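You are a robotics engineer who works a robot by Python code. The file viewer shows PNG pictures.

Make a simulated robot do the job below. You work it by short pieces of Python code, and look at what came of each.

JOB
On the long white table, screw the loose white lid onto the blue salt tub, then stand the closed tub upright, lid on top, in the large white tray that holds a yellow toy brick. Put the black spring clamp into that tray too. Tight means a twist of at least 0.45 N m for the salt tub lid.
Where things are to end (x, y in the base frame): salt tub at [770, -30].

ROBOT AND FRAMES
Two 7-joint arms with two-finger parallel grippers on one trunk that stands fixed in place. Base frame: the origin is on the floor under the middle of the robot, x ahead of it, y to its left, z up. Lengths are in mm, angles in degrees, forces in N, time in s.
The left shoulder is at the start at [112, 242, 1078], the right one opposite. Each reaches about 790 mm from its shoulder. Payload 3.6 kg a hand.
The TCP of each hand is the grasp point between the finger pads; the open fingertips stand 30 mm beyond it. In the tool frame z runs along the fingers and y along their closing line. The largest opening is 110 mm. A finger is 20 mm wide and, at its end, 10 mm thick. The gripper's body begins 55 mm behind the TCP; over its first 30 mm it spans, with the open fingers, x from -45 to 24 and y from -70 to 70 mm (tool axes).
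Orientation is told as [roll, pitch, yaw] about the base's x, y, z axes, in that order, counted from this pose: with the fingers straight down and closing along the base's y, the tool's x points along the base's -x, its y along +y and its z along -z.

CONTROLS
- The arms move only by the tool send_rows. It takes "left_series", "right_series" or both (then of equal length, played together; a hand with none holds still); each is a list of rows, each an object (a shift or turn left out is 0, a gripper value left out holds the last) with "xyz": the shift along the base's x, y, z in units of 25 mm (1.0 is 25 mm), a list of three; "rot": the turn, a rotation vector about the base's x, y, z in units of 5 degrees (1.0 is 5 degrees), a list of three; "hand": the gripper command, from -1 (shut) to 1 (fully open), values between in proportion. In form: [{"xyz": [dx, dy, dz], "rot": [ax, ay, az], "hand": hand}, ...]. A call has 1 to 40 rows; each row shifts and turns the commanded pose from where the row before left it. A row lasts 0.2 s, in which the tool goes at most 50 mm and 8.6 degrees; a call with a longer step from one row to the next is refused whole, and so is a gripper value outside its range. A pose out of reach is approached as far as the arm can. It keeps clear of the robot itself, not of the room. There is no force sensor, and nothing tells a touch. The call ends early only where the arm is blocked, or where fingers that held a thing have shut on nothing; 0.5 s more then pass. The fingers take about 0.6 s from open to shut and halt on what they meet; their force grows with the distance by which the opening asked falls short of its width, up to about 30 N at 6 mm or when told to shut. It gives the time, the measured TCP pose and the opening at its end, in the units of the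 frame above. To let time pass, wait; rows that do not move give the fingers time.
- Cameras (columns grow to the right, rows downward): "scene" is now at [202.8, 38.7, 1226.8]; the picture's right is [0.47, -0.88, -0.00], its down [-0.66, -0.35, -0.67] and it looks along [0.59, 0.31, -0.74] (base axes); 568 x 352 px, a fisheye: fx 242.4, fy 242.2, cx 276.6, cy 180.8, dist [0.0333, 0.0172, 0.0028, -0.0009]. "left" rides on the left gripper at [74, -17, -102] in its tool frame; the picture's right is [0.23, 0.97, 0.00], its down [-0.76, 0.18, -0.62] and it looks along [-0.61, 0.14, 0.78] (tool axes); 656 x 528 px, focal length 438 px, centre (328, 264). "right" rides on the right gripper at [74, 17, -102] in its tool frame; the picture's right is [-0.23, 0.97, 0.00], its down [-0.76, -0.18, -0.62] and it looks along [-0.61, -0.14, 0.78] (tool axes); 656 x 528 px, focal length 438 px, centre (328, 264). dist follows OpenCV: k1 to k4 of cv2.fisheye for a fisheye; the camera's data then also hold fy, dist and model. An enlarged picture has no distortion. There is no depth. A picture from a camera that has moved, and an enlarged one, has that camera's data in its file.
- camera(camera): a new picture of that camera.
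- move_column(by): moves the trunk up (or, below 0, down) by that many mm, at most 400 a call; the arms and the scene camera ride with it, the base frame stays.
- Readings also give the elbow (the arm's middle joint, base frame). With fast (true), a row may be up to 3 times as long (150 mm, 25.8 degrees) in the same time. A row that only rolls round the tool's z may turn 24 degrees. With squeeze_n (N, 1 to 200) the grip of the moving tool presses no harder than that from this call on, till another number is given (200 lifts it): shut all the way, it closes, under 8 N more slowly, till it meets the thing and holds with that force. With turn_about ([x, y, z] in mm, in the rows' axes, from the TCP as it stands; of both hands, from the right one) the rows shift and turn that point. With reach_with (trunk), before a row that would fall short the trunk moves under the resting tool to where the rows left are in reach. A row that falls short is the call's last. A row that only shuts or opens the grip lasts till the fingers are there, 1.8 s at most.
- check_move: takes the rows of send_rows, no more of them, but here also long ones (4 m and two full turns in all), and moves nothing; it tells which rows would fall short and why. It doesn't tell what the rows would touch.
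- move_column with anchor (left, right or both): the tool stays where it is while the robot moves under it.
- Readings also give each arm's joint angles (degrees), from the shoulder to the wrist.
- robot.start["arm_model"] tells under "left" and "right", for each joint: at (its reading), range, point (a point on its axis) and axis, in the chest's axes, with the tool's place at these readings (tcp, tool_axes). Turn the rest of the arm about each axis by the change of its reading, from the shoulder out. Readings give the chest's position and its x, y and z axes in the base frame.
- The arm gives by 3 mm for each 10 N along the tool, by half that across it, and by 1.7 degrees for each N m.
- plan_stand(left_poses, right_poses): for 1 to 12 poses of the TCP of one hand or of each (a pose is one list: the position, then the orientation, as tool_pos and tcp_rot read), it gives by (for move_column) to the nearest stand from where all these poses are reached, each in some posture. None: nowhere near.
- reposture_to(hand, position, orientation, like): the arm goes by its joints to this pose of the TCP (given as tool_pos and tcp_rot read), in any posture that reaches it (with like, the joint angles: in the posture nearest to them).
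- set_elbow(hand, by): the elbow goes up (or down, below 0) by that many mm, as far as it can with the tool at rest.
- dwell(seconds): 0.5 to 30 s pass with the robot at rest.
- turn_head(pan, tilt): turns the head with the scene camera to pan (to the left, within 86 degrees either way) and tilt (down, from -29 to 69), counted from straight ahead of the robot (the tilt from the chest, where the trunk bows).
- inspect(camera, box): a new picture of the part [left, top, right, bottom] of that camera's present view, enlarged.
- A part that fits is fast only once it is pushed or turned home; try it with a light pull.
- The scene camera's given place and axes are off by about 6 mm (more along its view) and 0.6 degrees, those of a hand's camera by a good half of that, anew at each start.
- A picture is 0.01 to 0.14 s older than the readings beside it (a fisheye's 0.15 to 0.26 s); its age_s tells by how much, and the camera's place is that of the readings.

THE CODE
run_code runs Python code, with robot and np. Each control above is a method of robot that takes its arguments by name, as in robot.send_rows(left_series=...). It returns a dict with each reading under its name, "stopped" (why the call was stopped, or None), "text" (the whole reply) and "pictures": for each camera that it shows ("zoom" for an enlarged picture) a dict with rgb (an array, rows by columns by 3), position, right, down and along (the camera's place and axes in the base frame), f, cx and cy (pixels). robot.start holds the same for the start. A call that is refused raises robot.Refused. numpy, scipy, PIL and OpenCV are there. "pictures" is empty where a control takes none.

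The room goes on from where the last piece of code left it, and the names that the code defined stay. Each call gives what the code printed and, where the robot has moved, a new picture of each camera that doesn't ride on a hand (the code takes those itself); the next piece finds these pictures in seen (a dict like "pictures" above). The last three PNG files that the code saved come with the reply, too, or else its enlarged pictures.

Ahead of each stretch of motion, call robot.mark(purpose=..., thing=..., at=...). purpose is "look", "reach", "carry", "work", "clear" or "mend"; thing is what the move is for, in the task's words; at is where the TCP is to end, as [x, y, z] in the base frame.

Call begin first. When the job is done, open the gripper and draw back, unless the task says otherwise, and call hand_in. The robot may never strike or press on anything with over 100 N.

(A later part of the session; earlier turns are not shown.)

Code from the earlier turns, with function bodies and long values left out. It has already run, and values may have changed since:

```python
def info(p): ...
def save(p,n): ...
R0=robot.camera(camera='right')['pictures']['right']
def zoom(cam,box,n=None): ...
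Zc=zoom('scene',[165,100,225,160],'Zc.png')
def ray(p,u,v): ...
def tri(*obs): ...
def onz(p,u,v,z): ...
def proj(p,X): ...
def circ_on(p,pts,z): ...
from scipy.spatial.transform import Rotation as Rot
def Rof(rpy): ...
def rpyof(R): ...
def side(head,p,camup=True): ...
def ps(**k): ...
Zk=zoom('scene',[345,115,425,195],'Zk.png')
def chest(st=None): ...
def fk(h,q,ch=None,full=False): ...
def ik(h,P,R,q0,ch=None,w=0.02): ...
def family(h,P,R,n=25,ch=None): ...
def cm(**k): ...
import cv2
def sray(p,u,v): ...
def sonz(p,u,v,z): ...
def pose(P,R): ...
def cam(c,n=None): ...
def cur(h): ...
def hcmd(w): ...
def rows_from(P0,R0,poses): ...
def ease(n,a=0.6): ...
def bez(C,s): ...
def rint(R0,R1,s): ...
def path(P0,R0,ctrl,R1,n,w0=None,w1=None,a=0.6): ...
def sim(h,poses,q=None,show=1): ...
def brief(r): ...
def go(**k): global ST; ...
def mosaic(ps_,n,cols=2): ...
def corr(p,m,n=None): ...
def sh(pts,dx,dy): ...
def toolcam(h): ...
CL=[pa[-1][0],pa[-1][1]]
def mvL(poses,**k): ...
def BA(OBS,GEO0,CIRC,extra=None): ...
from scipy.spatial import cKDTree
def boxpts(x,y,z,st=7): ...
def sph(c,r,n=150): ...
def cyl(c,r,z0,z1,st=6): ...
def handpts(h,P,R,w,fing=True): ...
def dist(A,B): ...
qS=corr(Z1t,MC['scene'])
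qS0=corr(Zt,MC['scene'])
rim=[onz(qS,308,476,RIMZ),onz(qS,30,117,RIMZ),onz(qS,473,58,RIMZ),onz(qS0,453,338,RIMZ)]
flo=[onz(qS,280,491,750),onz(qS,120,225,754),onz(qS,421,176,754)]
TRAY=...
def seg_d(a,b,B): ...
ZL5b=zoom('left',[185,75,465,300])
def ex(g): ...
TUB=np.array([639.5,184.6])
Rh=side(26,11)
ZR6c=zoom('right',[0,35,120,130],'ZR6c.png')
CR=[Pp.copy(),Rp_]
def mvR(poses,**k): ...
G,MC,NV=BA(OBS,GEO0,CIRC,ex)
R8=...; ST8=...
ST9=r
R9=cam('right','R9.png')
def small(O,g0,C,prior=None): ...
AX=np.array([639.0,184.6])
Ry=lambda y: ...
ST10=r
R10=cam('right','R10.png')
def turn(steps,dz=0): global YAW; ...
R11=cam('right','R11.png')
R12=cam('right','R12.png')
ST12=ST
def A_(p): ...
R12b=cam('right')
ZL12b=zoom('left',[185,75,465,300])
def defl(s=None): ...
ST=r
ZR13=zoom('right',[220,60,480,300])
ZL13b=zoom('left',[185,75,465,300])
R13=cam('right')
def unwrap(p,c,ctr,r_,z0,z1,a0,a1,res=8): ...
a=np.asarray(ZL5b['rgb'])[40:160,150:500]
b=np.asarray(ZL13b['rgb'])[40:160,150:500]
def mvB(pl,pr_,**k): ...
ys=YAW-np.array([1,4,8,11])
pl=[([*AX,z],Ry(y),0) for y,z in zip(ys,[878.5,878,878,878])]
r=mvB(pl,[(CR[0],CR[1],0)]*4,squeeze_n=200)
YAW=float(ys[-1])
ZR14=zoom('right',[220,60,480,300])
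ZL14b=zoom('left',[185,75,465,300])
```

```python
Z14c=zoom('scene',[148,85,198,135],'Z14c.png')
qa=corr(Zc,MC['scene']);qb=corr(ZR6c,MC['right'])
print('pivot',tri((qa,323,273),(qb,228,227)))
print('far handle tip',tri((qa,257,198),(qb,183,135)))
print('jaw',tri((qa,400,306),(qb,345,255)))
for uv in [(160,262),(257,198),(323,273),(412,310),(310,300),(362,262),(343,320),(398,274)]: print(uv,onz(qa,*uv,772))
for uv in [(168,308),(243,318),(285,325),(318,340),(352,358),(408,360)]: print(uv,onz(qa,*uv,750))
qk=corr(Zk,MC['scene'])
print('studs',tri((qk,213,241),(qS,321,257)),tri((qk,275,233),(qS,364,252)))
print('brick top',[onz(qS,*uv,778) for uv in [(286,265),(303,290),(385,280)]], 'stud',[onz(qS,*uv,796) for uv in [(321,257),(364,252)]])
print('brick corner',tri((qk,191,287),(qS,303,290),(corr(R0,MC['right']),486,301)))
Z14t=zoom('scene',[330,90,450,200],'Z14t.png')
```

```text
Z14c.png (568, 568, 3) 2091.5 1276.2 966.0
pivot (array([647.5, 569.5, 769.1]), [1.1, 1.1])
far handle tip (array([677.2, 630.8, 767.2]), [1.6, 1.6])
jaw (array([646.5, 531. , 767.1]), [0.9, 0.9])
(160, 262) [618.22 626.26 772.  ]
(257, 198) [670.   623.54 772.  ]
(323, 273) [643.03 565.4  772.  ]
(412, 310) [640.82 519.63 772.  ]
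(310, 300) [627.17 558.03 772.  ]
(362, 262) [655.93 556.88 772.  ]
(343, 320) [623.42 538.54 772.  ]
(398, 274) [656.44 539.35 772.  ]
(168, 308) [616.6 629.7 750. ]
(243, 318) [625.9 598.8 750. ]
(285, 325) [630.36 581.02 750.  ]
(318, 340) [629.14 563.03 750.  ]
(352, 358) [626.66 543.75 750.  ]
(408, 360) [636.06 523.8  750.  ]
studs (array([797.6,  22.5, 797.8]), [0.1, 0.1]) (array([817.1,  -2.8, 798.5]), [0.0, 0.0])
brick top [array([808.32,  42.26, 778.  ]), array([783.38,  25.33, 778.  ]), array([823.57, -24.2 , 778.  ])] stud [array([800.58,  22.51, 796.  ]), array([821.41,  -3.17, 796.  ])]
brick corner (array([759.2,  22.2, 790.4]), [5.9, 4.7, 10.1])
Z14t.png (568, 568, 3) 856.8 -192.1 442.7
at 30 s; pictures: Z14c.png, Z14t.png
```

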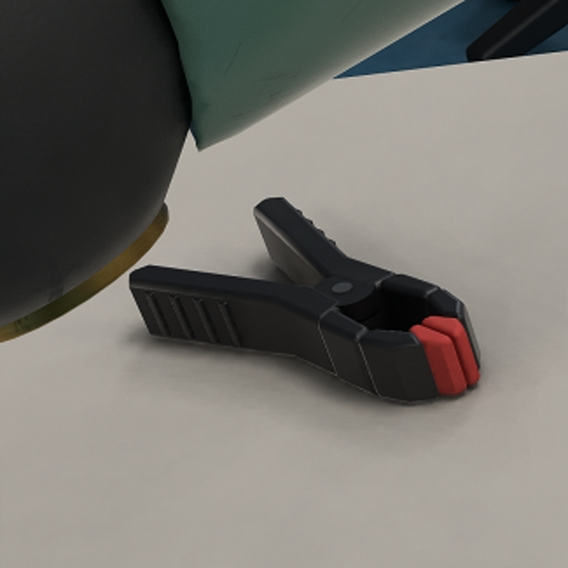

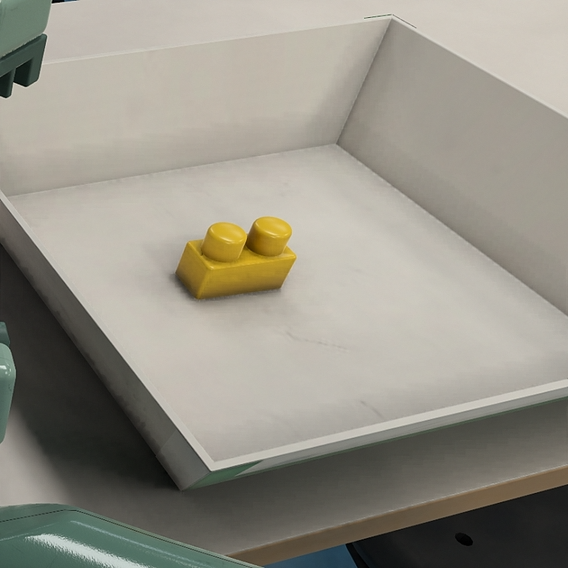

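```python
u_=np.array([0.63,-0.777,0]);n_=np.array([0.777,0.63,0]);bc=np.array([812,10,0.])
B=boxpts((-32,32),(-16,16),(754,779),4);BR=np.vstack([bc+B[:,:1]*u_+B[:,1:2]*n_+B[:,2:]*[0,0,1],cyl((800,22.5),12,779,799,4),cyl((820,-3),12,779,799,4)])
TG=np.array([770,-30.])
for h in (-10,0,10,20):
  for p_ in (35,40):
    R=side(h,p_);P=np.array([*TG,813+4])-10*R[:,2];H=handpts('right',P,R,74)
    q,e=ik('right',P,R,np.array(ST['right_joint angles']))
    print(h,p_,round(dist(H,TRAY)),round(dist(H,BR)),q.round(0),round(e,1))
TUB2=cyl(TG,29,754,867)
cl=np.array([[-46,-8],[-46,8],[-30,19],[0,16],[12,15],[62,31],[62,-31],[12,-15],[0,-16],[-30,-19],[-46,-8]],float)
cl=np.vstack([np.linspace(a,b,8) for a,b in zip(cl,cl[1:])])
def clampts(c,h,z):
    a=np.radians(h);xy=cl@np.array([[np.cos(a),np.sin(a)],[-np.sin(a),np.cos(a)]])+c
    return np.vstack([np.c_[xy,np.full(len(xy),z+dz)] for dz in (0,10,19)])
res=[]
for x in range(780,851,10):
  for y in range(70,121,10):
    for h in (-10,5,20,35):
      R=side(h,58);P=np.array([x,y,787.5])-10*np.array([np.cos(np.radians(h)),np.sin(np.radians(h)),0])
      H=handpts('left',P,R,55);C=clampts([x,y],h,754);W=P-190*R[:,2]
      res.append([x,y,h,dist(H,TRAY),dist(H,BR),dist(H,TUB2),dist(C,TRAY),dist(C,BR),np.linalg.norm(W-[156,242,975])])
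res=np.array(res);ok=res[res[:,8]<585];print(ok[np.argsort(-ok[:,3:8].min(1))][:8].round(0))
```

```text
-10 35 17 1 [ 97.   6. -74.  74.  48. -99. -76.] 0.0
-10 40 23 1 [  98.    5.  -72.   71.   54. -100.  -79.] 0.0
0 35 12 5 [100.  12. -79.  79.  51. -87. -84.] 0.0
0 40 19 6 [100.  11. -76.  76.  57. -90. -88.] 0.0
10 35 10 13 [102.  17. -83.  82.  52. -75. -94.] 0.0
10 40 18 12 [102.  15. -79.  79.  59. -78. -99.] 0.0
20 35 11 18 [ 105.   21.  -86.   83.   56.  -61. -106.] 0.0
20 40 19 18 [ 103.   19.  -80.   80.   63.  -68. -113.] 0.0
[[830.  90. -10.   4.   7.  30.   5.  31. 581.]
 [820.  90.   5.   2.   2.  16.   6.  25. 577.]
 [810. 100.  20.   2.   9.  10.   5.  31. 579.]
 [830.  80. -10.   9.   2.  20.  12.  21. 583.]
 [830. 110. -10.   2.  26.  49.   2.  51. 577.]
 [810.  90. -10.   2.   3.  26.   9.  29. 562.]
 [820.  90. -10.   2.   5.  28.  12.  30. 571.]
 [810.  80. -10.   2.   2.  17.  17.  20. 564.]]
at 30 s; pictures: none, as the robot has not moved
```

```python
OB=cKDTree(np.vstack([TRAY,BR,cyl(TG,27,754,848),cyl(TG,29,848,867),cyl(TG,15,866,867)]))
from matplotlib.path import Path as MP
```

```text
Traceback (most recent call last):
  File "code37", line 2, in <module>
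    from matplotlib.path import Path as MP
ModuleNotFoundError: No module named 'matplotlib'
at 30 s; pictures: none, as the robot has not moved
```

```python
OB=cKDTree(np.vstack([TRAY,BR,cyl(TG,27,754,848),cyl(TG,29,848,867),cyl(TG,15,866,867)]))
e1=(flo[1]-flo[0])[:2];L1_=np.linalg.norm(e1);e1/=L1_;e2=np.array([e1[1],-e1[0]])
HT=handpts('left',np.zeros(3),np.eye(3),50);HT=HT[HT[:,2]>-140][::2]
import time;t0=time.time()
res=[]
for s in range(30,260,10):
  for n in range(30,230,10):
    c=flo[0][:2]+s*e1+n*e2
    if np.linalg.norm(c-[178,242])>730: continue
    for h in range(-180,180,10):
      dc=OB.query(clampts(c,h,755)[::4])[0].min()
      if dc<8: continue
      hv=np.array([np.cos(np.radians(h)),np.sin(np.radians(h)),0])
      for l in (0,10,20,30,40):
        for go_ in (3,-25):
          R=side(h,90-l);P=np.array([*c,766.])+go_*hv-22*R[:,2];W=P-190*R[:,2]
          r1=np.linalg.norm(W-[156,242,975]);r2=np.linalg.norm(W-[178,242,925])
          if r2>592: continue
          for cu in (1,0):
            R=side(h,90-l,cu);dh=OB.query(HT@R.T+P,distance_upper_bound=30)[0].min()
            res.append([*c,h,l,go_,cu,dc,min(dh,30),r1,r2])
res=np.array(res);print(time.time()-t0,len(res))
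sc=res[:,6:8].min(1)+0.1*res[:,6:8].sum(1)
print(res[np.argsort(-sc)][:14].round(0))
m=res[:,8]<585;print(res[m][np.argsort(-sc[m])][:14].round(0))
```

```text
6.895736217498779 3500
[[847.  80. -50.  30. -25.   1.  25.  18. 610. 588.]
 [874.  63. -40.  40. -25.   1.  17.  17. 601. 577.]
 [841.  87. -40.  30.   3.   1.  23.  16. 613. 591.]
 [880.  55. -40.  40. -25.   1.  18.  16. 608. 584.]
 [866.  56. -50.  40. -25.   1.  34.  14. 611. 587.]
 [859.  64. -50.  40. -25.   1.  31.  15. 604. 580.]
 [847.  80. -50.  40.   3.   1.  25.  15. 610. 586.]
 [861.  78. -40.  30. -25.   1.  15.  16. 610. 589.]
 [833.  81. -40.  20. -25.   1.  23.  15. 610. 590.]
 [841.  87. -50.  40.   3.   1.  24.  15. 603. 579.]
 [833.  81. -40.  20. -25.   0.  23.  14. 610. 590.]
 [825.  75. -40.  20. -25.   0.  16.  15. 604. 583.]
 [847.  80. -40.  40.   3.   1.  24.  14. 596. 572.]
 [847.  80. -40.  30. -25.   1.  24.  14. 596. 574.]]
[[811.  76. -30.  20. -25.   0.  14.  15. 582. 562.]
 [827.  89. -40.  30. -25.   0.  14.  19. 575. 553.]
 [819.  83. -40.  30. -25.   0.  14.  18. 568. 546.]
 [834.  95. -40.  30. -25.   0.  13.  18. 582. 560.]
 [716. -13. -50.  10. -25.   1.  11.  24. 560. 542.]
 [819.  83. -20.  20. -25.   0.  17.  12. 585. 565.]
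 [716. -13. -50.  20. -25.   0.  11.  23. 529. 510.]
 [811.  76. -20.  20. -25.   0.  16.  12. 579. 559.]
 [716. -13. -50.  30. -25.   0.  11.  21. 501. 480.]
 [819.  83. -30.  30. -25.   0.  14.  11. 558. 536.]
 [716. -13. -50.  20. -25.   1.  11.  16. 529. 510.]
 [716. -13. -50.  10. -25.   0.  11.  14. 560. 542.]
 [811.  76. -30.  30. -25.   0.  14.  11. 551. 530.]
 [827.  89. -30.  30. -25.   0.  14.  11. 565. 543.]]
at 30 s; pictures: none, as the robot has not moved
```

```python
Rc=side(88.5,53);hv=np.array([np.cos(np.radians(88.5)),np.sin(np.radians(88.5)),0])
Pc=np.array([647,570,762.])-25*Rc[:,2];Pcpre=Pc+[0,0,48]-15*hv;print(Pc,Pcpre)
p1=[([*AX,880],CL[1],70),([*AX,881],CL[1],74),([*AX,892],CL[1],74),([*AX,912],CL[1],74)]
p2=path(np.array(p1[-1][0]),CL[1],[[639,190,965],[645,520,930],Pcpre],Rc,17,74,70,a=0.45)
rows=rows_from(CL[0],CL[1],p1+p2);print(max(np.linalg.norm(x['xyz'])*25 for x in rows),max(np.linalg.norm(x['rot'])*5 for x in rows))
print(cm(left_series=rows));sim('left',p1+p2,show=3)
RH=handpts('right',*cur('right'),51);TB=cyl(TUB,29,750,863)
cl_=[(round(dist(handpts('left',np.array(P),R,w),RH)),round(dist(handpts('left',np.array(P),R,w),TB))) for P,R,w in p1+p2[:6]];print(cl_)
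```

```text
[646.61 554.96 781.97] [646.21 539.96 829.97]
37.500221329543095 7.983437311397345
every row is in reach
0 [ 111.   30.  -69.   80.  140. -142.  -93.] 0.0 [441. 373. 976.]
3 [ 116.   29.  -71.   78.  145. -144.  -92.] 0.0 [ 441.  369. 1001.]
6 [ 120.   32.  -75.   81.  143. -142.  -80.] 0.0 [ 432.  382. 1020.]
9 [ 124.   40.  -80.   86.  138. -141.  -67.] 0.0 [ 408.  418. 1031.]
12 [ 124.   50.  -83.   87.  127. -139.  -57.] 0.0 [ 375.  461. 1021.]
15 [ 119.   56.  -84.   82.  111. -134.  -52.] 0.0 [354. 483. 999.]
18 [ 114.   56.  -86.   75.  100. -127.  -42.] 0.0 [353. 485. 982.]
20 [ 112.   55.  -88.   72.   97. -125.  -35.] 0.0 [359. 480. 973.]
[(22, 6), (23, 8), (33, 8), (41, 21), (44, 24), (50, 28), (59, 32), (67, 37), (75, 38), (88, 37)]
at 30 s; pictures: scene
```

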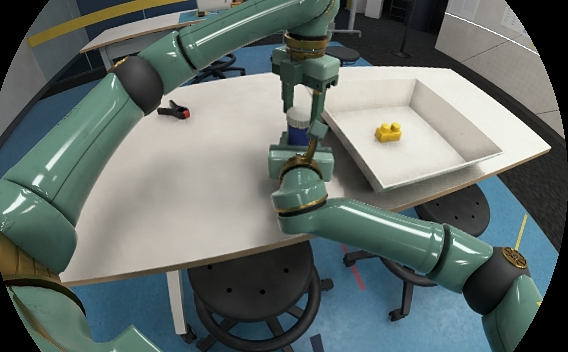

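```python
robot.mark(purpose='clear',thing='white lid',at=[639,184.6,912])
r=mvL([(CL[0],CL[1],74)]);defl()
robot.mark(purpose='reach',thing='black spring clamp',at=[float(x) for x in Pc])
r=mvL([([*AX,890],CL[1],74),([*AX,912],CL[1],74)]+p2);ST15=r
L15=cam('left','L15.png');R15=cam('right','R15.png');Z15=zoom('scene',[262,85,342,165],'Z15.png')
```

```text
t 30.1 stopped None
left [639.8, 185.1, 878.4] [-0.4, 0.4, 162.2] 74.0 [110.5, 30.2, -68.7, 81.6, 139.4, -141.2, -92.8] [437.1, 373.8, 972.6]
right [628.7, 179.0, 798.8] [0.0, 78.9, -154.1] 50.4 [92.0, -4.1, -94.0, 86.8, 12.2, -77.9, -69.1] [446.3, -190.8, 864.4]
defl [ 0.26 -0.5   0.2 ] [ 0.12 -0.42  0.31] [-0.04  0.09 -0.1 ] [0.03 0.14 0.07]
t 34.4 stopped None
left [646.6, 539.3, 828.3] [0.0, 37.4, -91.4] 70.7 [114.7, 55.0, -92.3, 71.9, 97.8, -123.2, -34.6] [360.3, 480.1, 982.2]
right [628.4, 179.4, 798.8] [-0.1, 78.9, -154.2] 50.4 [91.9, -4.2, -94.1, 86.5, 12.1, -77.8, -69.0] [446.9, -190.1, 864.1]
Z15.png (568, 568, 3) 1581.0 104.8 671.6
at 34 s; pictures: scene, L15.png, R15.png, Z15.png
```

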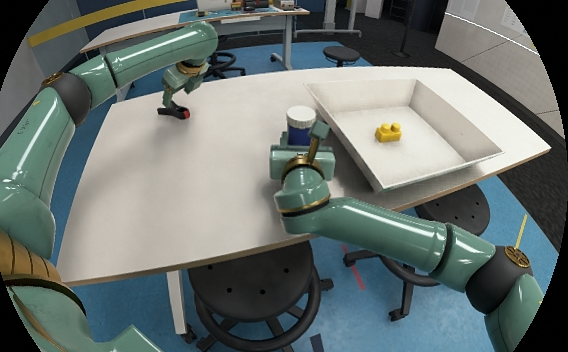

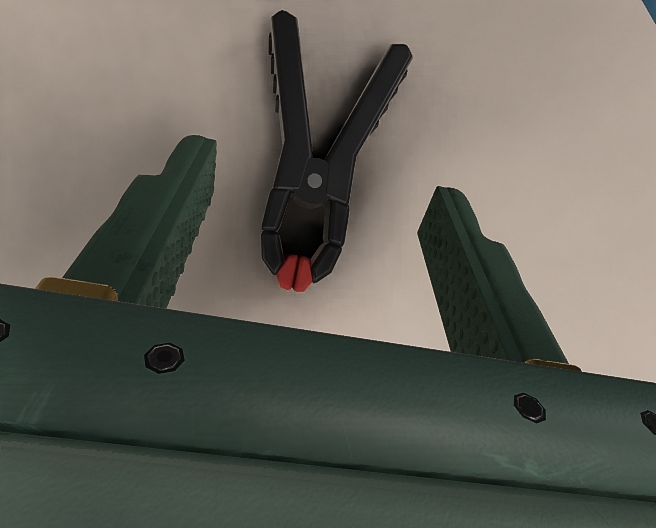

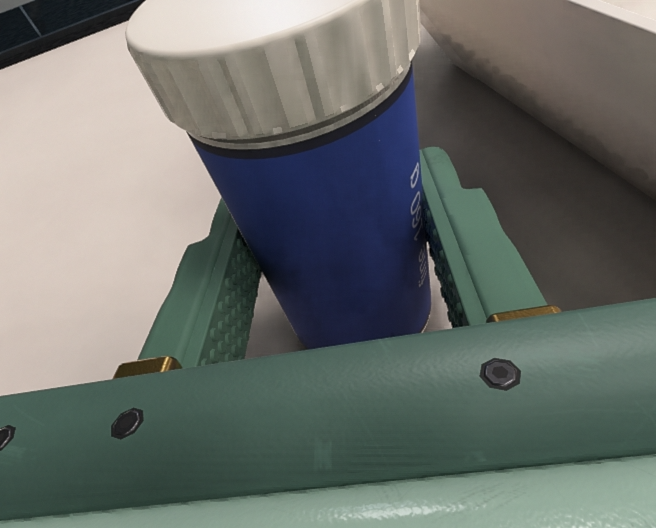

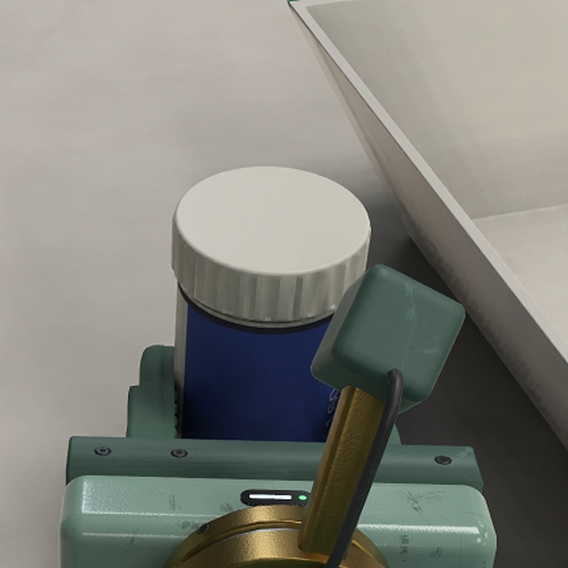

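```python
c,_=circ_on(corr(R15,MC['right']),[(191,137),(215,147),(250,150),(290,145),(330,132),(370,111),(400,86),(412,66)],842.3);print(c)
c2,_=circ_on(corr(Z15,MC['scene']),[(174,218),(205,180),(270,166),(340,183),(371,225),(340,262),(275,275),(205,257)],861.5);print(c2)
TUB=np.array([638.6,184.4])
Rg=side(26,40);Pg2=np.array([*TUB,815])-10*Rg[:,2]
pg=[]
for s in ease(5):
    R=side(26,11+29*s);pg.append((np.array([*(np.array([639.5,184.6])*(1-s)+TUB*s),797+18*s])-(11-s)*R[:,2],R,68))
TB=np.vstack([cyl(TUB,26.5,750,846),cyl(TUB,29,846,863)])
print([(round(dist(handpts('right',P,R,w),TB)),round(dist(handpts('right',P,R,w,False),TB)),round(dist(handpts('right',P,R,w),TRAY))) for P,R,w in pg])
Rt=side(15,40);Pt=np.array([*TG,815+5])-10*Rt[:,2]
def carry(P0,R0,P1,R1,ztop,n):
    # smooth arch: vertical start and end
    from scipy.interpolate import BSpline
    C=np.array([P0,[*P0[:2],P0[2]+.6*(ztop-P0[2])],[*P0[:2],ztop+4],[*((P0+P1)/2)[:2],ztop+4],[*P1[:2],ztop],[*P1[:2],P1[2]+.5*(ztop-P1[2])],P1])
    sp=BSpline(np.r_[0,0,0,np.linspace(0,1,5),1,1,1],C,3);t=np.linspace(0,1,400);X=sp(t)
    L=np.r_[0,np.cumsum(np.linalg.norm(np.diff(X,axis=0),axis=1))];out=[]
    for s in ease(n,0.7):
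        x=sp(np.interp(s*L[-1],L,t));k=np.clip((s-.1)/.8,0,1);out.append((x,rint(R0,R1,k),None))
    return out
pt=carry(Pg2,Rg,Pt+[0,0,14],Rt,Pg2[2]+112,16)
for P,R,w in pt:
    T=(TB-Pg2)@Rg@R.T+P;print(P.round(0),round(dist(T,TRAY)),round(dist(T,BR)),round(dist(handpts('right',P,R,52),TRAY)))
print(cm(right_series=rows_from(CR[0],CR[1],pg+pt)));sim('right',pg+pt,show=4)
```

```text
[642.9 187.3  27.5]
[640.5 185.1  28. ]
[(8, 28, 29), (7, 23, 29), (8, 16, 29), (8, 12, 30), (8, 12, 29)]
[632. 181. 832.] 51 186 33
[632. 181. 849.] 51 186 33
[632. 181. 871.] 50 187 38
[633. 178. 897.] 48 189 51
[640. 167. 922.] 40 181 68
[656. 142. 934.] 33 158 76
[674. 113. 937.] 35 131 81
[692.  84. 937.] 37 105 79
[710.  54. 936.] 55 84 86
[727.  26. 934.] 81 69 103
[744.  -1. 929.] 104 60 106
[757. -23. 914.] 103 47 92
[762. -30. 890.] 90 27 69
[762. -32. 868.] 79 18 50
[763. -32. 851.] 71 15 38
[763. -32. 840.] 67 15 30
every row is in reach
0 [ 93.  -4. -93.  87.  19. -78. -72.] 0.0 [ 448. -189.  872.]
4 [101.  -8. -83.  80.  58. -86. -90.] 0.0 [ 456. -168.  918.]
8 [108.  -9. -77.  79.  67. -94. -90.] 0.0 [ 460. -163.  959.]
12 [110.   3. -71.  82.  72. -94. -97.] 0.0 [ 470. -230.  973.]
16 [ 107.   15.  -69.   80.   70.  -86. -108.] 0.0 [ 465. -295.  954.]
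20 [ 100.   16.  -73.   80.   61.  -78. -108.] 0.0 [ 458. -303.  915.]
at 34 s; pictures: scene
```

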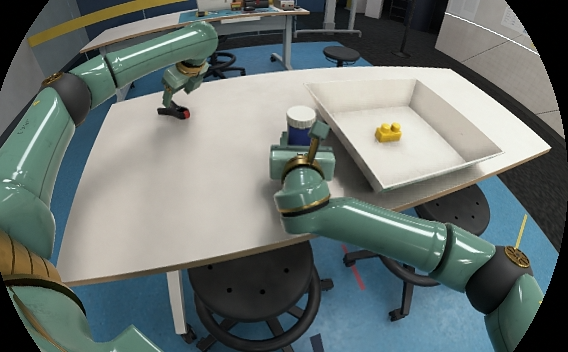

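```python
TUB=np.array([639.5,184.6]);Pg2=np.array([*TUB,815])-10*Rg[:,2]
pg=[]
for s in ease(5):
    R=side(26,11+29*s);pg.append((np.array([*TUB,797+18*s])-(11-s)*R[:,2],R,68))
robot.mark(purpose='reach',thing='closed salt tub',at=[float(x) for x in Pg2])
r=mvR([(CR[0],CR[1],68)]+pg+[(Pg2,Rg,0)]);ST16=r
R16=cam('right','R16.png');Z16=zoom('scene',[240,70,360,190],'Z16.png')
```

```text
t 37.2 stopped None
left [646.6, 539.3, 828.6] [-0.1, 37.4, -91.4] 70.7 [114.7, 55.0, -92.3, 71.9, 97.9, -123.3, -34.6] [360.3, 480.1, 982.2]
right [633.3, 181.1, 821.4] [-0.2, 49.8, -154.1] 50.4 [100.8, -8.5, -82.4, 79.6, 57.9, -86.2, -90.2] [456.2, -164.4, 919.5]
Z16.png (568, 568, 3) 1039.1 170.1 526.7
at 37 s; pictures: scene, R16.png, Z16.png
```

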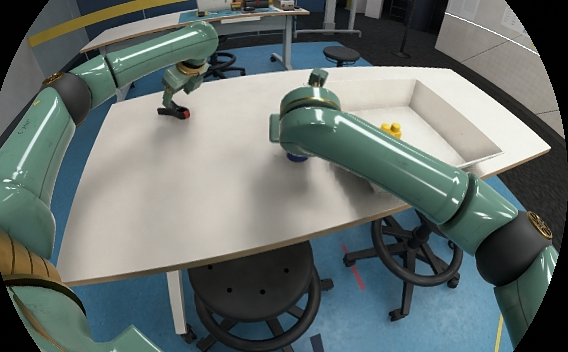

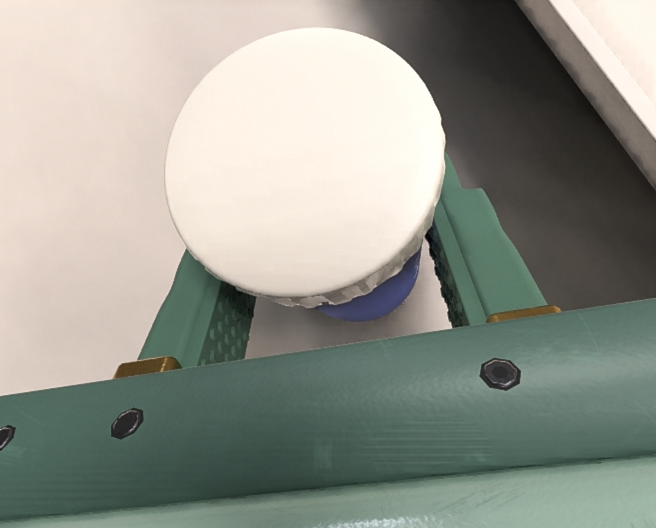

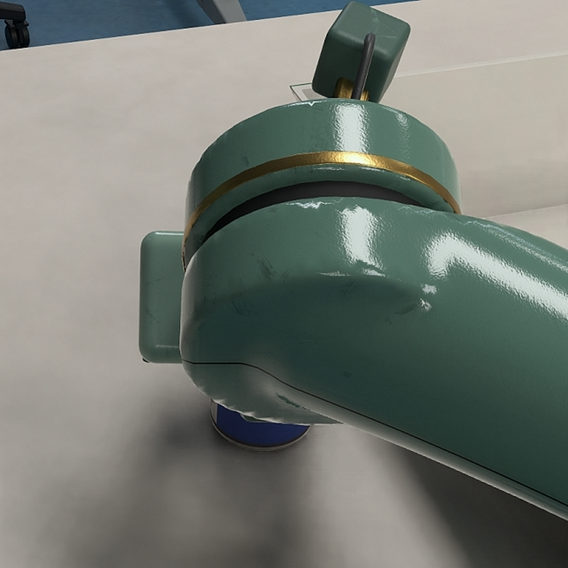

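```python
print(circ_on(corr(R16,MC['right']),[(164,175),(200,82),(260,40),(325,27),(400,57),(444,150),(415,240),(350,285),(290,297),(205,266)],861.5))
pt=carry(Pg2,Rg,Pt+[0,0,14],Rt,Pg2[2]+112,16)
robot.mark(purpose='carry',thing='closed salt tub',at=[float(x) for x in Pt])
r=mvR(pt);ST17=r
R17=cam('right','R17.png');Z17=zoom('scene',[330,60,480,210],'Z17.png')
```

```text
(array([640.2, 186. ,  28. ]), np.float64(0.47))
t 41.5 stopped None
left [646.7, 539.2, 828.6] [-0.1, 37.4, -91.4] 70.7 [114.7, 55.0, -92.3, 71.9, 97.9, -123.3, -34.6] [360.3, 480.1, 982.2]
right [762.6, -33.3, 840.3] [0.0, 49.9, -165.0] 50.4 [98.9, 16.5, -71.5, 80.8, 60.4, -79.1, -108.2] [455.9, -306.4, 909.3]
Z17.png (568, 568, 3) 603.6 -135.7 446.7
at 42 s; pictures: scene, R17.png, Z17.png
```

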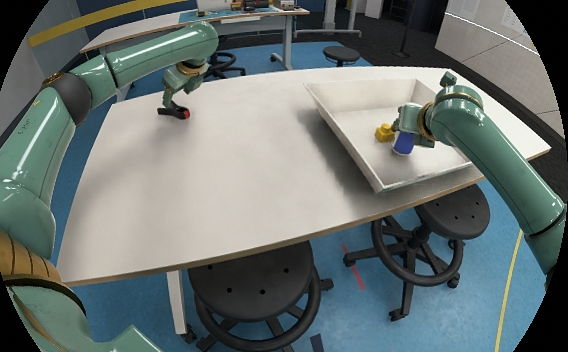

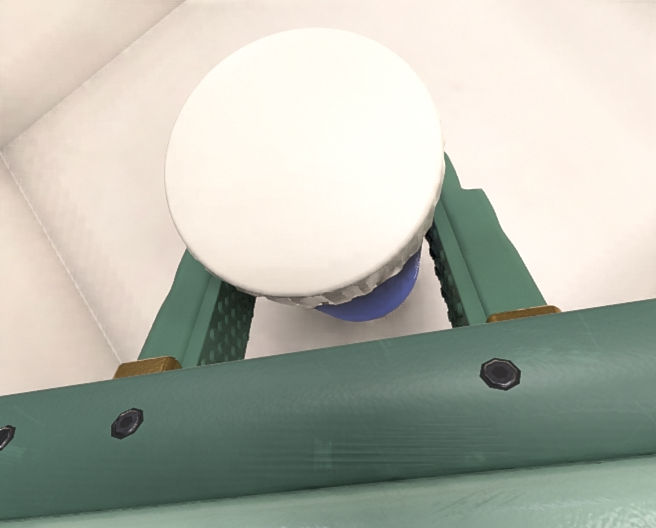

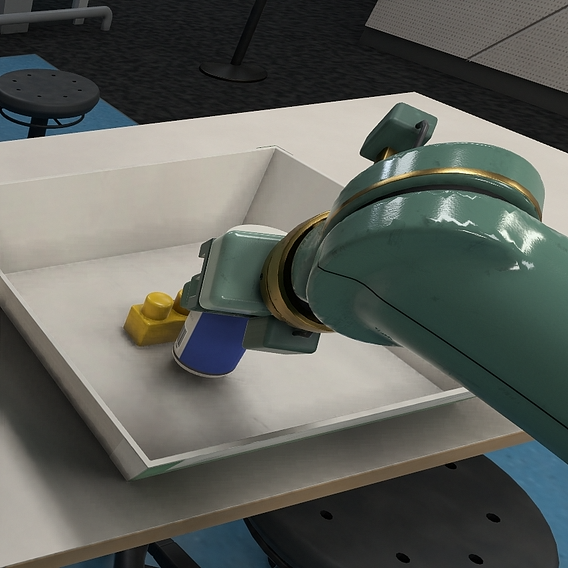

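```python
fc,e=tri((corr(R17,MC['right']),2,150),(qS,120,225),(qS0,57,277));print(fc,e)
fz=float(np.clip(fc[2],752,756));print(fz)
Pd=np.array([Pt[0],Pt[1]+.3,Pg2[2]+(fz-750)-1.2])
r=mvR(path(CR[0],CR[1],[Pd],Rt,4));ST18=r;print(Pd);defl()
R18=cam('right','R18.png');Z18=zoom('scene',[365,105,435,175],'Z18.png')
```

```text
[818.6 175.7 765.8] [0.6, 4.4, 4.6]
756.0
t 42.6 stopped None
left [646.8, 539.2, 828.5] [-0.1, 37.4, -91.4] 70.7 [114.7, 55.0, -92.3, 71.9, 97.9, -123.3, -34.6] [360.3, 480.1, 982.2]
right [762.1, -33.3, 825.9] [0.0, 49.9, -165.0] 50.4 [97.6, 16.4, -72.1, 80.4, 58.6, -77.6, -108.1] [455.6, -304.5, 903.0]
[762.6  -31.68 826.23]
defl [0.4  0.07 0.16] [0.32 0.05 0.21] [-0.03  0.1   0.  ] [-0.06  0.08 -0.07]
Z18.png (568, 568, 3) 1440.4 -547.3 568.9
at 43 s; pictures: scene, R18.png, Z18.png
```

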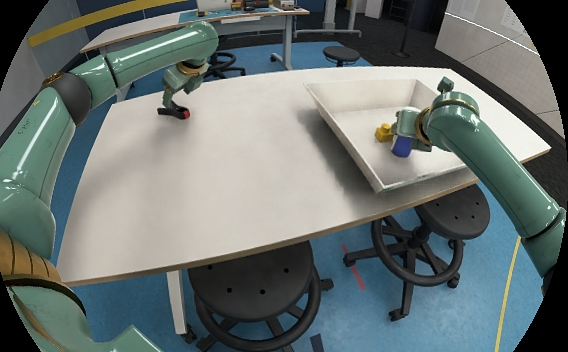

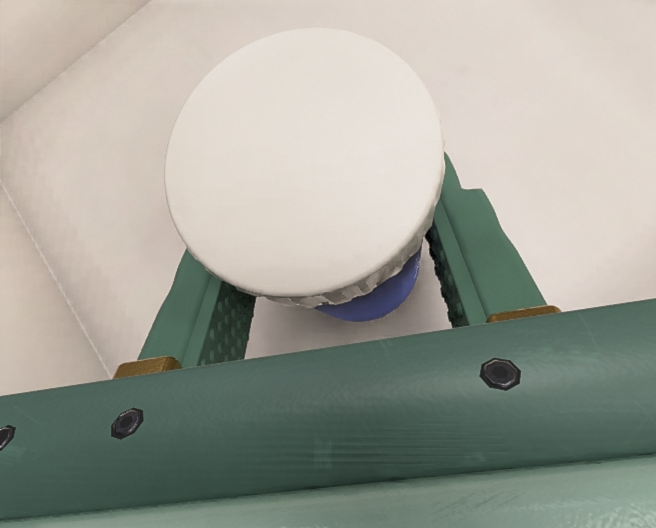

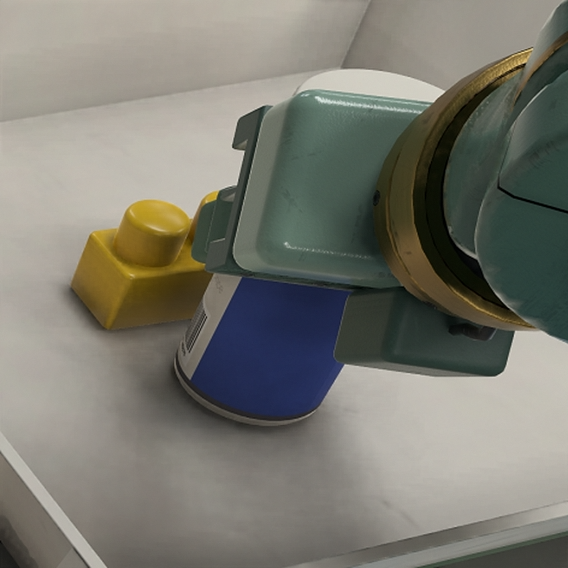

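```python
Pd=Pd+[0,0,-3.2]
r=mvR(path(CR[0],CR[1],[Pd],Rt,2));ST19=r;print(Pd);defl()
R19=cam('right');Z19=zoom('scene',[365,105,435,175]);mosaic([Z18,Z19,R18,R19],'M.png')
q17=corr(R17,MC['right'])
print([onz(q17,*uv,753) for uv in [(2,150),(120,362),(60,257),(150,25)]])
```

```text
t 43.3 stopped None
left [646.3, 539.4, 828.8] [-0.1, 37.4, -91.4] 70.7 [114.7, 55.0, -92.3, 71.9, 97.9, -123.3, -34.6] [360.3, 480.1, 982.2]
right [761.3, -30.9, 825.5] [-0.1, 50.1, -165.1] 50.4 [97.4, 16.4, -72.1, 80.5, 58.3, -77.3, -108.1] [454.7, -301.1, 901.8]
[762.6  -31.68 823.03]
defl [0.4  0.07 0.16] [0.31 0.01 0.22] [ 0.09 -0.08 -0.02] [ 0.08 -0.06  0.07]
None (568, 568, 3) 1440.4 -547.3 568.9
[array([823.57, 190.12, 753.  ]), array([712.62,  87.05, 753.  ]), array([763.06, 134.95, 753.  ]), array([904.71, 109.03, 753.  ])]
at 43 s; pictures: scene, M.png
```

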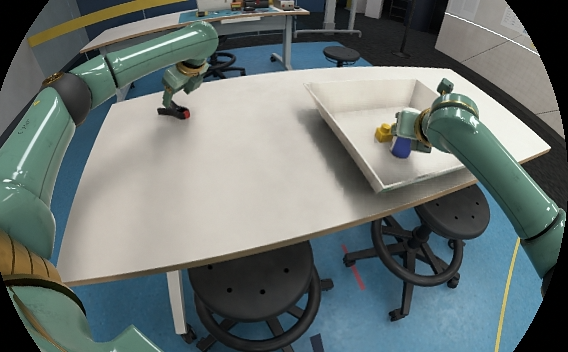

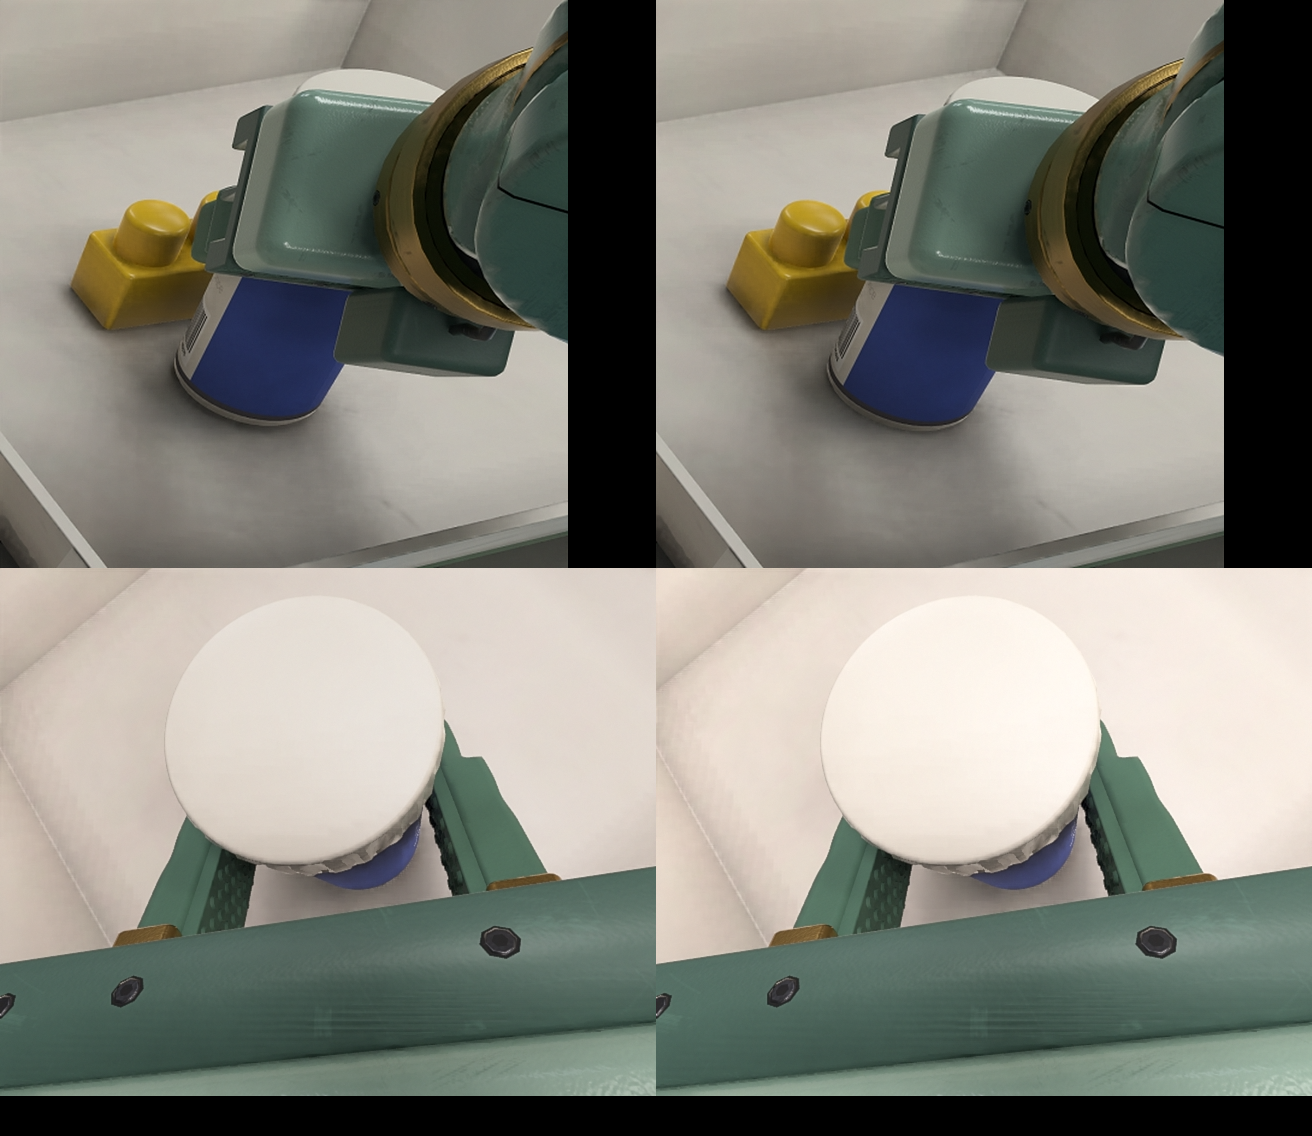

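```python
Pe=np.array([620,-160,935.]);Re=side(5,40)
pw=path(CR[0],CR[1],[CR[0]-70*Rt[:,2],CR[0]-150*Rt[:,2],Pe],Re,9)
pw=[(P,rint(Rt,Re,max(0,(i-2)/6)),None) for i,(P,R,w) in enumerate(pw)]
TB2=np.vstack([cyl(TG,26.5,753,849),cyl(TG,29,849,866)])
print([(round(dist(handpts('right',P,R,76),TB2)),round(dist(handpts('right',P,R,76),TRAY))) for P,R,w in pw],dist(handpts('right',CR[0],CR[1],76),BR))
t=cm(right_series=rows_from(CR[0],CR[1],pw));print(t)
if t.startswith('every'):
    robot.mark(purpose='clear',thing='closed salt tub',at=[float(x) for x in Pe])
    r=mvR([(CR[0],CR[1],76)]+pw);ST20=r
    R20=cam('right','R20.png');Z20=zoom('scene',[300,70,450,200],'Z20.png')
```

```text
[(11, 18), (12, 19), (16, 34), (29, 51), (51, 46), (76, 56), (98, 68), (117, 74), (130, 79)] 15.018544382411168
every row is in reach
t 46.0 stopped None
left [646.5, 539.3, 828.6] [-0.1, 37.4, -91.4] 70.7 [114.8, 55.1, -92.3, 72.0, 98.0, -123.5, -34.5] [361.6, 481.6, 982.3]
right [620.3, -160.3, 935.9] [0.2, 50.1, -175.1] 75.3 [108.2, 43.7, -67.8, 123.7, 86.1, -110.7, -76.7] [401.8, -438.5, 966.4]
Z20.png (568, 568, 3) 699.3 -68.1 454.3
at 46 s; pictures: scene, R20.png, Z20.png
```

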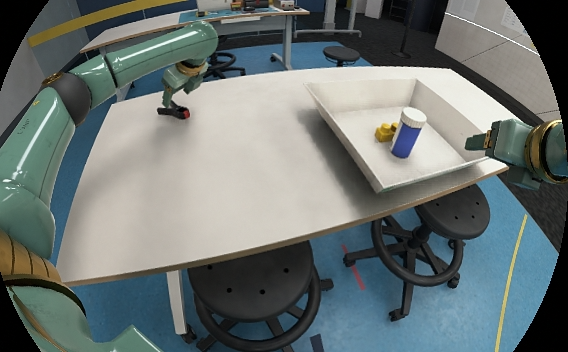

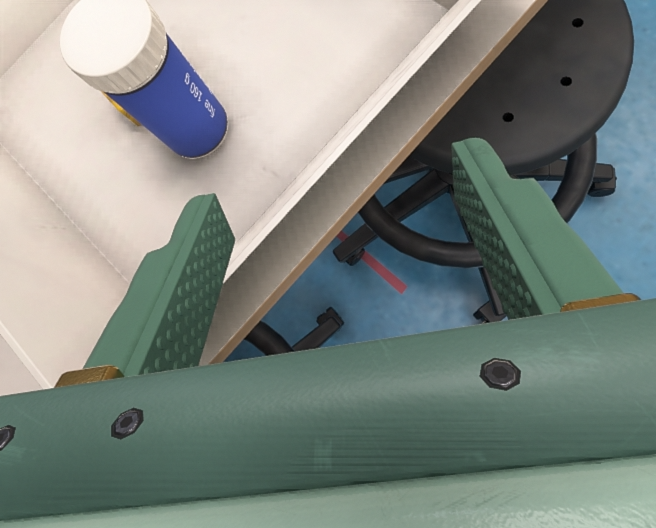

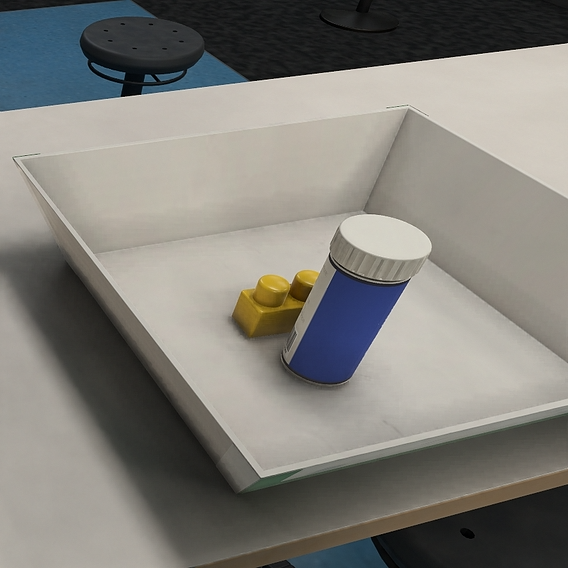

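```python
q20=corr(Z20,MC['scene']);qr20=corr(R20,MC['right'])
print('tub base',circ_on(q20,[(280,357),(290,375),(310,386),(332,388),(349,381)],753),circ_on(qr20,[(175,152),(192,159),(210,154),(223,142),(229,122)],753),'top',tri((q20,386,237),(qr20,106,32)))
q15=corr(L15,MC['left'])
pts={k:onz(q15,*uv,769) for k,uv in dict(piv=(315,180),jaw=(294,291),h1=(284,11),h2=(402,44),w1=(283,145),w2=(357,157),n1=(273,188),n2=(350,203),j1=(262,230),j2=(343,247)).items()};print(pts)
ax=(pts['h1']+pts['h2'])/2-pts['jaw'];hc=np.degrees(np.arctan2(ax[1],ax[0]));print(hc,np.linalg.norm(ax))
print([onz(qr20,*uv,753) for uv in [(0,145),(125,280),(0,75),(60,10)]])
flo=[np.array([616,-3,753.]),np.array([824,190,753.]),np.array([1045,-36,753.])];flo.append(flo[0]+flo[2]-flo[1])
TRAY=np.array([(1-b)*((1-a)*rim[i]+a*rim[(i+1)%4])+b*((1-a)*flo[i]+a*flo[(i+1)%4]) for i in range(4) for a in np.linspace(0,1,90) for b in np.linspace(0,1,16)])
OB=cKDTree(np.vstack([TRAY,BR,TB2]))
HT=handpts('left',np.zeros(3),np.eye(3),54)
res=[]
for x in range(780,871,6):
  for y in range(60,141,6):
    for h in range(-60,41,10):
      dc=OB.query(clampts([x,y],h,754)[::3])[0].min()
      if dc<12: continue
      for l in (30,34,37):
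        R=side(h,90-l);P=np.array([x,y,765.])-25*R[:,2];r1=np.linalg.norm(P-190*R[:,2]-[156,242,975])
        if r1<592: res.append([x,y,h,l,dc,OB.query(HT@R.T+P)[0].min(),r1])
res=np.array(res);sc=res[:,4:6].min(1)+0.1*res[:,4:6].sum(1);print(res[np.argsort(-sc)][:12].round(0))
```

```text
tub base (array([772.8, -29.2,  26.1]), np.float64(0.4)) (array([773.8, -27.2,  26.7]), np.float64(0.18)) top (array([771.2, -29.3, 865.7]), [0.0, 0.0])
{'piv': array([645.34, 568.4 , 769.  ]), 'jaw': array([643.55, 521.  , 769.  ]), 'h1': array([622.35, 634.56, 769.  ]), 'h2': array([673.52, 632.07, 769.  ]), 'w1': array([630.03, 580.38, 769.  ]), 'w2': array([661.55, 581.11, 769.  ]), 'n1': array([628.58, 562.12, 769.  ]), 'n2': array([661.53, 561.37, 769.  ]), 'j1': array([626.67, 544.21, 769.  ]), 'j2': array([661.39, 542.43, 769.  ])}
87.76344550049264 112.40579942354319
[array([785.58, 157.85, 753.  ]), array([654.88,  32.48, 753.  ]), array([855.45, 165.08, 753.  ]), array([911.47, 107.24, 753.  ])]
[[840.  90. -40.  37.  22.  15. 590.]
 [834.  96. -40.  34.  22.  14. 591.]
 [834.  90. -40.  34.  26.  12. 591.]
 [834.  90. -40.  37.  26.  11. 584.]
 [840.  84. -40.  37.  26.  11. 591.]
 [822.  96. -40.  30.  21.  11. 589.]
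 [828.  96. -40.  34.  25.  11. 585.]
 [840.  96. -40.  37.  17.  11. 589.]
 [816.  96. -40.  30.  17.  11. 583.]
 [822. 102. -40.  30.  17.  11. 588.]
 [810.  90. -40.  30.  14.  11. 578.]
 [834. 102. -40.  34.  17.  10. 590.]]
at 46 s; pictures: none, as the robot has not moved
```

```python
Rc=side(87.8,53);Pc=np.array([645.4,570.5,762.])-25*Rc[:,2]
pk=path(CL[0],CL[1],[Pc+[0,-3,18],Pc],Rc,5,70,52)
Rpl=side(-40,53);hv=np.array([np.cos(np.radians(-40)),np.sin(np.radians(-40)),0]);Ppl=np.array([839,92,765.])-25*Rpl[:,2]
pcl=carry(Pc,Rc,Ppl+[0,0,28],Rpl,Pc[2]+116,24)
# spread the turn evenly between lift-off and descent
ks=np.r_[0,ease(20,0.35),1,1,1];pcl=[(P,rint(Rc,Rpl,k),None) for (P,R,w),k in zip(pcl,ks)]
C0=clampts([645.3,568.4],87.8,750)
for P,R,w in pcl[10:]:
    print(P.round(0),round(OB.query((C0-Pc)@Rc@R.T+P)[0].min()),round(OB.query(handpts('left',P,R,32))[0].min()))
rows=rows_from(CL[0],CL[1],pk+pcl+[(Ppl,Rpl,None)]);print(max(np.linalg.norm(x['xyz'])*25 for x in rows),max(np.linalg.norm(x['rot'])*5 for x in rows))
t=cm(left_series=rows);print(t);sim('left',pk+pcl,show=4)
if t.startswith('every'):
    robot.mark(purpose='reach',thing='black spring clamp',at=[float(x) for x in Pc])
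    r=mvL(pk+[(Pc,Rc,0)],squeeze_n=16);ST21=r
    L21=cam('left','L21.png');Z21=zoom('scene',[145,75,205,135],'Z21.png')
```

```text
[717. 376. 902.] 127 134
[730. 343. 901.] 85 103
[744. 310. 901.] 50 76
[757. 277. 901.] 39 52
[770. 246. 900.] 38 39
[782. 215. 898.] 36 38
[794. 186. 896.] 34 42
[805. 158. 892.] 38 62
[815. 134. 886.] 53 70
[823. 114. 874.] 60 64
[826. 104. 855.] 51 49
[827. 102. 837.] 44 40
[827. 102. 823.] 39 32
[827. 102. 813.] 33 29
35.42251501823813 7.49706750000001
left hand would fall short: row 27, 28, 30 (row 27: joint 7 at its end (1 is at the shoulder); short by 7.0 mm and 0.0 degrees; another posture of the arm reaches the last pose; with reach_with the robot looks for a place from which the rows are in reach)
0 [ 114.   55.  -92.   72.   97. -121.  -36.] 0.0 [358. 482. 977.]
4 [ 109.   56.  -93.   70.   91. -113.  -40.] 0.0 [356. 484. 962.]
8 [ 115.   62.  -89.   80.   91. -113.  -54.] 0.0 [329. 503. 982.]
12 [ 118.   60.  -84.   88.   92. -109.  -74.] 0.0 [337. 497. 995.]
16 [116.  49. -80.  87.  91. -96. -97.] 0.0 [381. 460. 991.]
20 [ 113.   33.  -75.   72.   93.  -84. -129.] 0.0 [433. 390. 982.]
24 [ 110.   14.  -69.   44.  100.  -78. -166.] 0.0 [467. 289. 972.]
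28 [ 101.   11.  -59.   44.   90.  -76. -172.] 9.4 [464. 278. 926.]
at 46 s; pictures: scene
```

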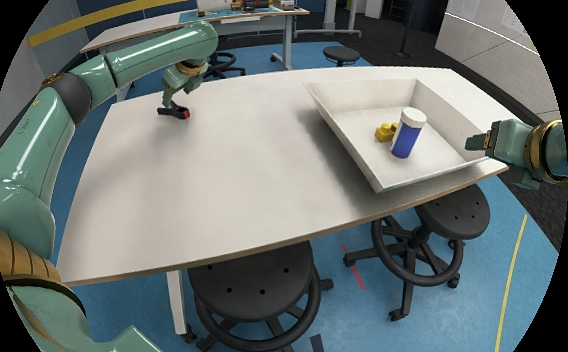

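```python
res=[]
for x in range(770,871,6):
  for y in range(60,141,6):
    for h in range(-35,61,5):
      dc=OB.query(clampts([x,y],h,754)[::3])[0].min()
      if dc<8: continue
      for l in (22,26,30,34,37):
        R=side(h,90-l);P=np.array([x,y,765.])-25*R[:,2];W=P-190*R[:,2];r1=np.linalg.norm(W-[156,242,975]);r2=np.linalg.norm(W-[178,242,925])
        if r2<592 and r1>570: res.append([x,y,h,l,dc,min(30,OB.query(HT@R.T+P,distance_upper_bound=30)[0].min()),r1,r2])
res=np.array(res);sc=res[:,4:6].min(1)+0.05*res[:,4:6].sum(1)
def show(m,n=10):
    for a in res[m][np.argsort(-sc[m])][:n]:
        R=side(a[2],90-a[3]);P=np.array([a[0],a[1],765.])-25*R[:,2];q,e=ik('left',P,R,np.array([101,11,-59,44,90,-76,-160.]))
        print(a.round(0),q.round(0),round(e,1))
show(res[:,6]<595);print();show(res[:,7]<592);print();show((res[:,6]<595)&(res[:,2]>-10),6)
```

```text
[842.  90. -35.  34.  15.  17. 594. 572.] [ 102.    7.  -63.   34.   90.  -73. -172.] 2.9
[848.  84. -35.  37.  15.  15. 593. 570.] [ 102.    8.  -66.   37.   90.  -68. -172.] 4.6
[830.  96. -35.  30.  20.  15. 592. 571.] [ 103.    6.  -61.   33.   90.  -79. -170.] 0.0
[836.  90. -35.  34.  19.  13. 588. 566.] [ 101.    7.  -61.   37.   88.  -74. -171.] 0.0
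[824.  96. -30.  26.  19.  12. 595. 574.] [ 104.    3.  -62.   31.   89.  -83. -163.] 0.0
[842.  90. -35.  37.  15.  12. 586. 564.] [ 100.    9.  -62.   39.   88.  -70. -172.] 0.0
[842.  84. -35.  37.  19.  12. 587. 564.] [ 100.    8.  -61.   38.   86.  -70. -172.] 0.0
[836.  90. -30.  34.  15.  12. 584. 562.] [ 101.    8.  -63.   40.   85.  -74. -162.] 0.0
[824.  96. -35.  30.  23.  11. 587. 565.] [ 102.    8.  -61.   38.   90.  -80. -167.] 0.0
[836.  96. -35.  34.  15.  11. 587. 565.] [ 101.    8.  -61.   38.   88.  -75. -171.] 0.0

[824. 102. -35.  22.  18.  17. 609. 589.] [ 106.   -0.  -59.   21.   90.  -87. -172.] 7.0
[830. 102. -35.  26.  15.  17. 603. 582.] [ 105.    2.  -60.   26.   90.  -83. -172.] 4.2
[836.  96. -35.  26.  15.  17. 610. 589.] [ 105.    2.  -60.   25.   90.  -82. -172.] 9.6
[836.  96. -35.  30.  15.  17. 598. 577.] [ 103.    5.  -61.   30.   90.  -78. -172.] 3.0
[842.  90. -35.  30.  15.  17. 605. 584.] [ 104.    3.  -62.   29.   90.  -77. -172.] 8.2
[842.  90. -35.  34.  15.  17. 594. 572.] [ 102.    7.  -63.   34.   90.  -73. -172.] 2.9
[848.  84. -35.  37.  15.  15. 593. 570.] [ 102.    8.  -66.   37.   90.  -68. -172.] 4.6
[848.  84. -35.  30.  15.  15. 612. 590.] [ 104.    2.  -63.   28.   90.  -76. -172.] 13.5
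[848.  84. -35.  34.  15.  15. 601. 579.] [ 103.    5.  -64.   33.   90.  -72. -172.] 7.8
[824. 102. -30.  22.  15.  15. 607. 586.] [ 109.   -5.  -60.   12.   90.  -84. -172.] 2.7

[818.  90.  -5.  26.  10.   4. 586. 566.] [ 104.    3.  -68.   39.   81.  -87. -126.] 0.0
[812.  90.  -5.  22.  15.   4. 594. 574.] [ 106.   -0.  -67.   32.   84.  -90. -128.] 0.0
[818.  90.   0.  26.   8.   4. 588. 567.] [ 104.    2.  -69.   37.   80.  -88. -120.] 0.0
[800.  90.  10.  22.  18.   3. 589. 569.] [ 105.    0.  -69.   37.   83.  -96. -106.] 0.0
[794.  90.  20.  22.  22.   3. 590. 571.] [ 106.   -2.  -70.   35.   82. -100.  -94.] 0.0
[794.  96.  25.  22.  18.   3. 593. 573.] [ 106.   -3.  -70.   32.   82. -101.  -90.] 0.0
at 46 s; pictures: none, as the robot has not moved
```

```python
Rc=side(87.8,60);Pc=np.array([645.4,570.5,762.5])-25*Rc[:,2]
pk=path(CL[0],CL[1],[Pc+[0,-3,18],Pc],Rc,5,70,52)
Rpl=side(-30,60);Ppl=np.array([831,94,765.5])-25*Rpl[:,2]
pcl=carry(Pc,Rc,Ppl+[0,0,32],Rpl,Pc[2]+114,22)
ks=np.r_[0,ease(18,0.35),1,1,1];pcl=[(P,rint(Rc,Rpl,k),None) for (P,R,w),k in zip(pcl,ks)]
for P,R,w in pcl[10:]+[(Ppl,Rpl,None)]:
    print(P.round(0),round(OB.query((C0-Pc)@Rc@R.T+P)[0].min()),round(OB.query(handpts('left',P,R,46))[0].min()))
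print('lowest finger',handpts('left',Pc,Rc,50)[:,2].min())
rows=rows_from(CL[0],CL[1],pk+pcl+[(Ppl,Rpl,None)]);print(max(np.linalg.norm(x['xyz'])*25 for x in rows),max(np.linalg.norm(x['rot'])*5 for x in rows))
t=cm(left_series=rows);print(t);sim('left',pk+pcl+[(Ppl,Rpl,None)],show=4)
if t.startswith('every'):
    robot.mark(purpose='reach',thing='black spring clamp',at=[float(x) for x in Pc])
    r=mvL(pk+[(Pc,Rc,0)],squeeze_n=16);ST21=r
    L21=cam('left','L21.png');Z21=zoom('scene',[145,75,205,135],'Z21.png')
```

```text
[727. 345. 902.] 93 101
[740. 309. 901.] 52 72
[754. 274. 901.] 37 48
[767. 239. 900.] 36 38
[780. 206. 898.] 34 37
[791. 175. 895.] 31 39
[802. 147. 891.] 39 59
[812. 122. 883.] 54 72
[818. 106. 866.] 57 50
[820. 101. 846.] 47 35
[820. 100. 830.] 38 28
[820. 100. 819.] 32 22
[820. 100. 787.] 16 13
lowest finger 752.6698729810778
38.29964553246163 7.675582990397823
every row is in reach
0 [ 114.   55.  -92.   71.   97. -121.  -37.] 0.0 [358. 482. 978.]
4 [ 110.   56.  -90.   67.   96. -112.  -45.] 0.0 [353. 486. 964.]
8 [ 116.   61.  -86.   74.   98. -115.  -60.] 0.0 [332. 501. 986.]
12 [ 118.   56.  -82.   82.  100. -113.  -76.] 0.0 [355. 483. 998.]
16 [ 115.   42.  -77.   78.   98. -102. -100.] 0.0 [407. 429. 993.]
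20 [ 113.   23.  -72.   59.   98.  -93. -132.] 0.0 [455. 336. 987.]
24 [ 110.    7.  -69.   35.   97.  -83. -160.] 0.0 [470. 251. 972.]
27 [ 105.    7.  -71.   36.   94.  -75. -163.] 0.0 [468. 252. 941.]
t 48.3 stopped None
left [645.3, 557.6, 784.5] [-0.4, 30.4, -92.1] 41.3 [109.2, 56.4, -89.4, 66.8, 95.9, -112.4, -44.6] [354.2, 483.7, 962.0]
right [620.2, -160.3, 936.0] [0.2, 50.1, -175.2] 75.3 [108.3, 43.6, -67.9, 123.6, 86.2, -110.9, -76.5] [401.4, -436.5, 967.0]
Z21.png (568, 568, 3) 1733.3 1099.3 896.6
at 48 s; pictures: scene, L21.png, Z21.png
```

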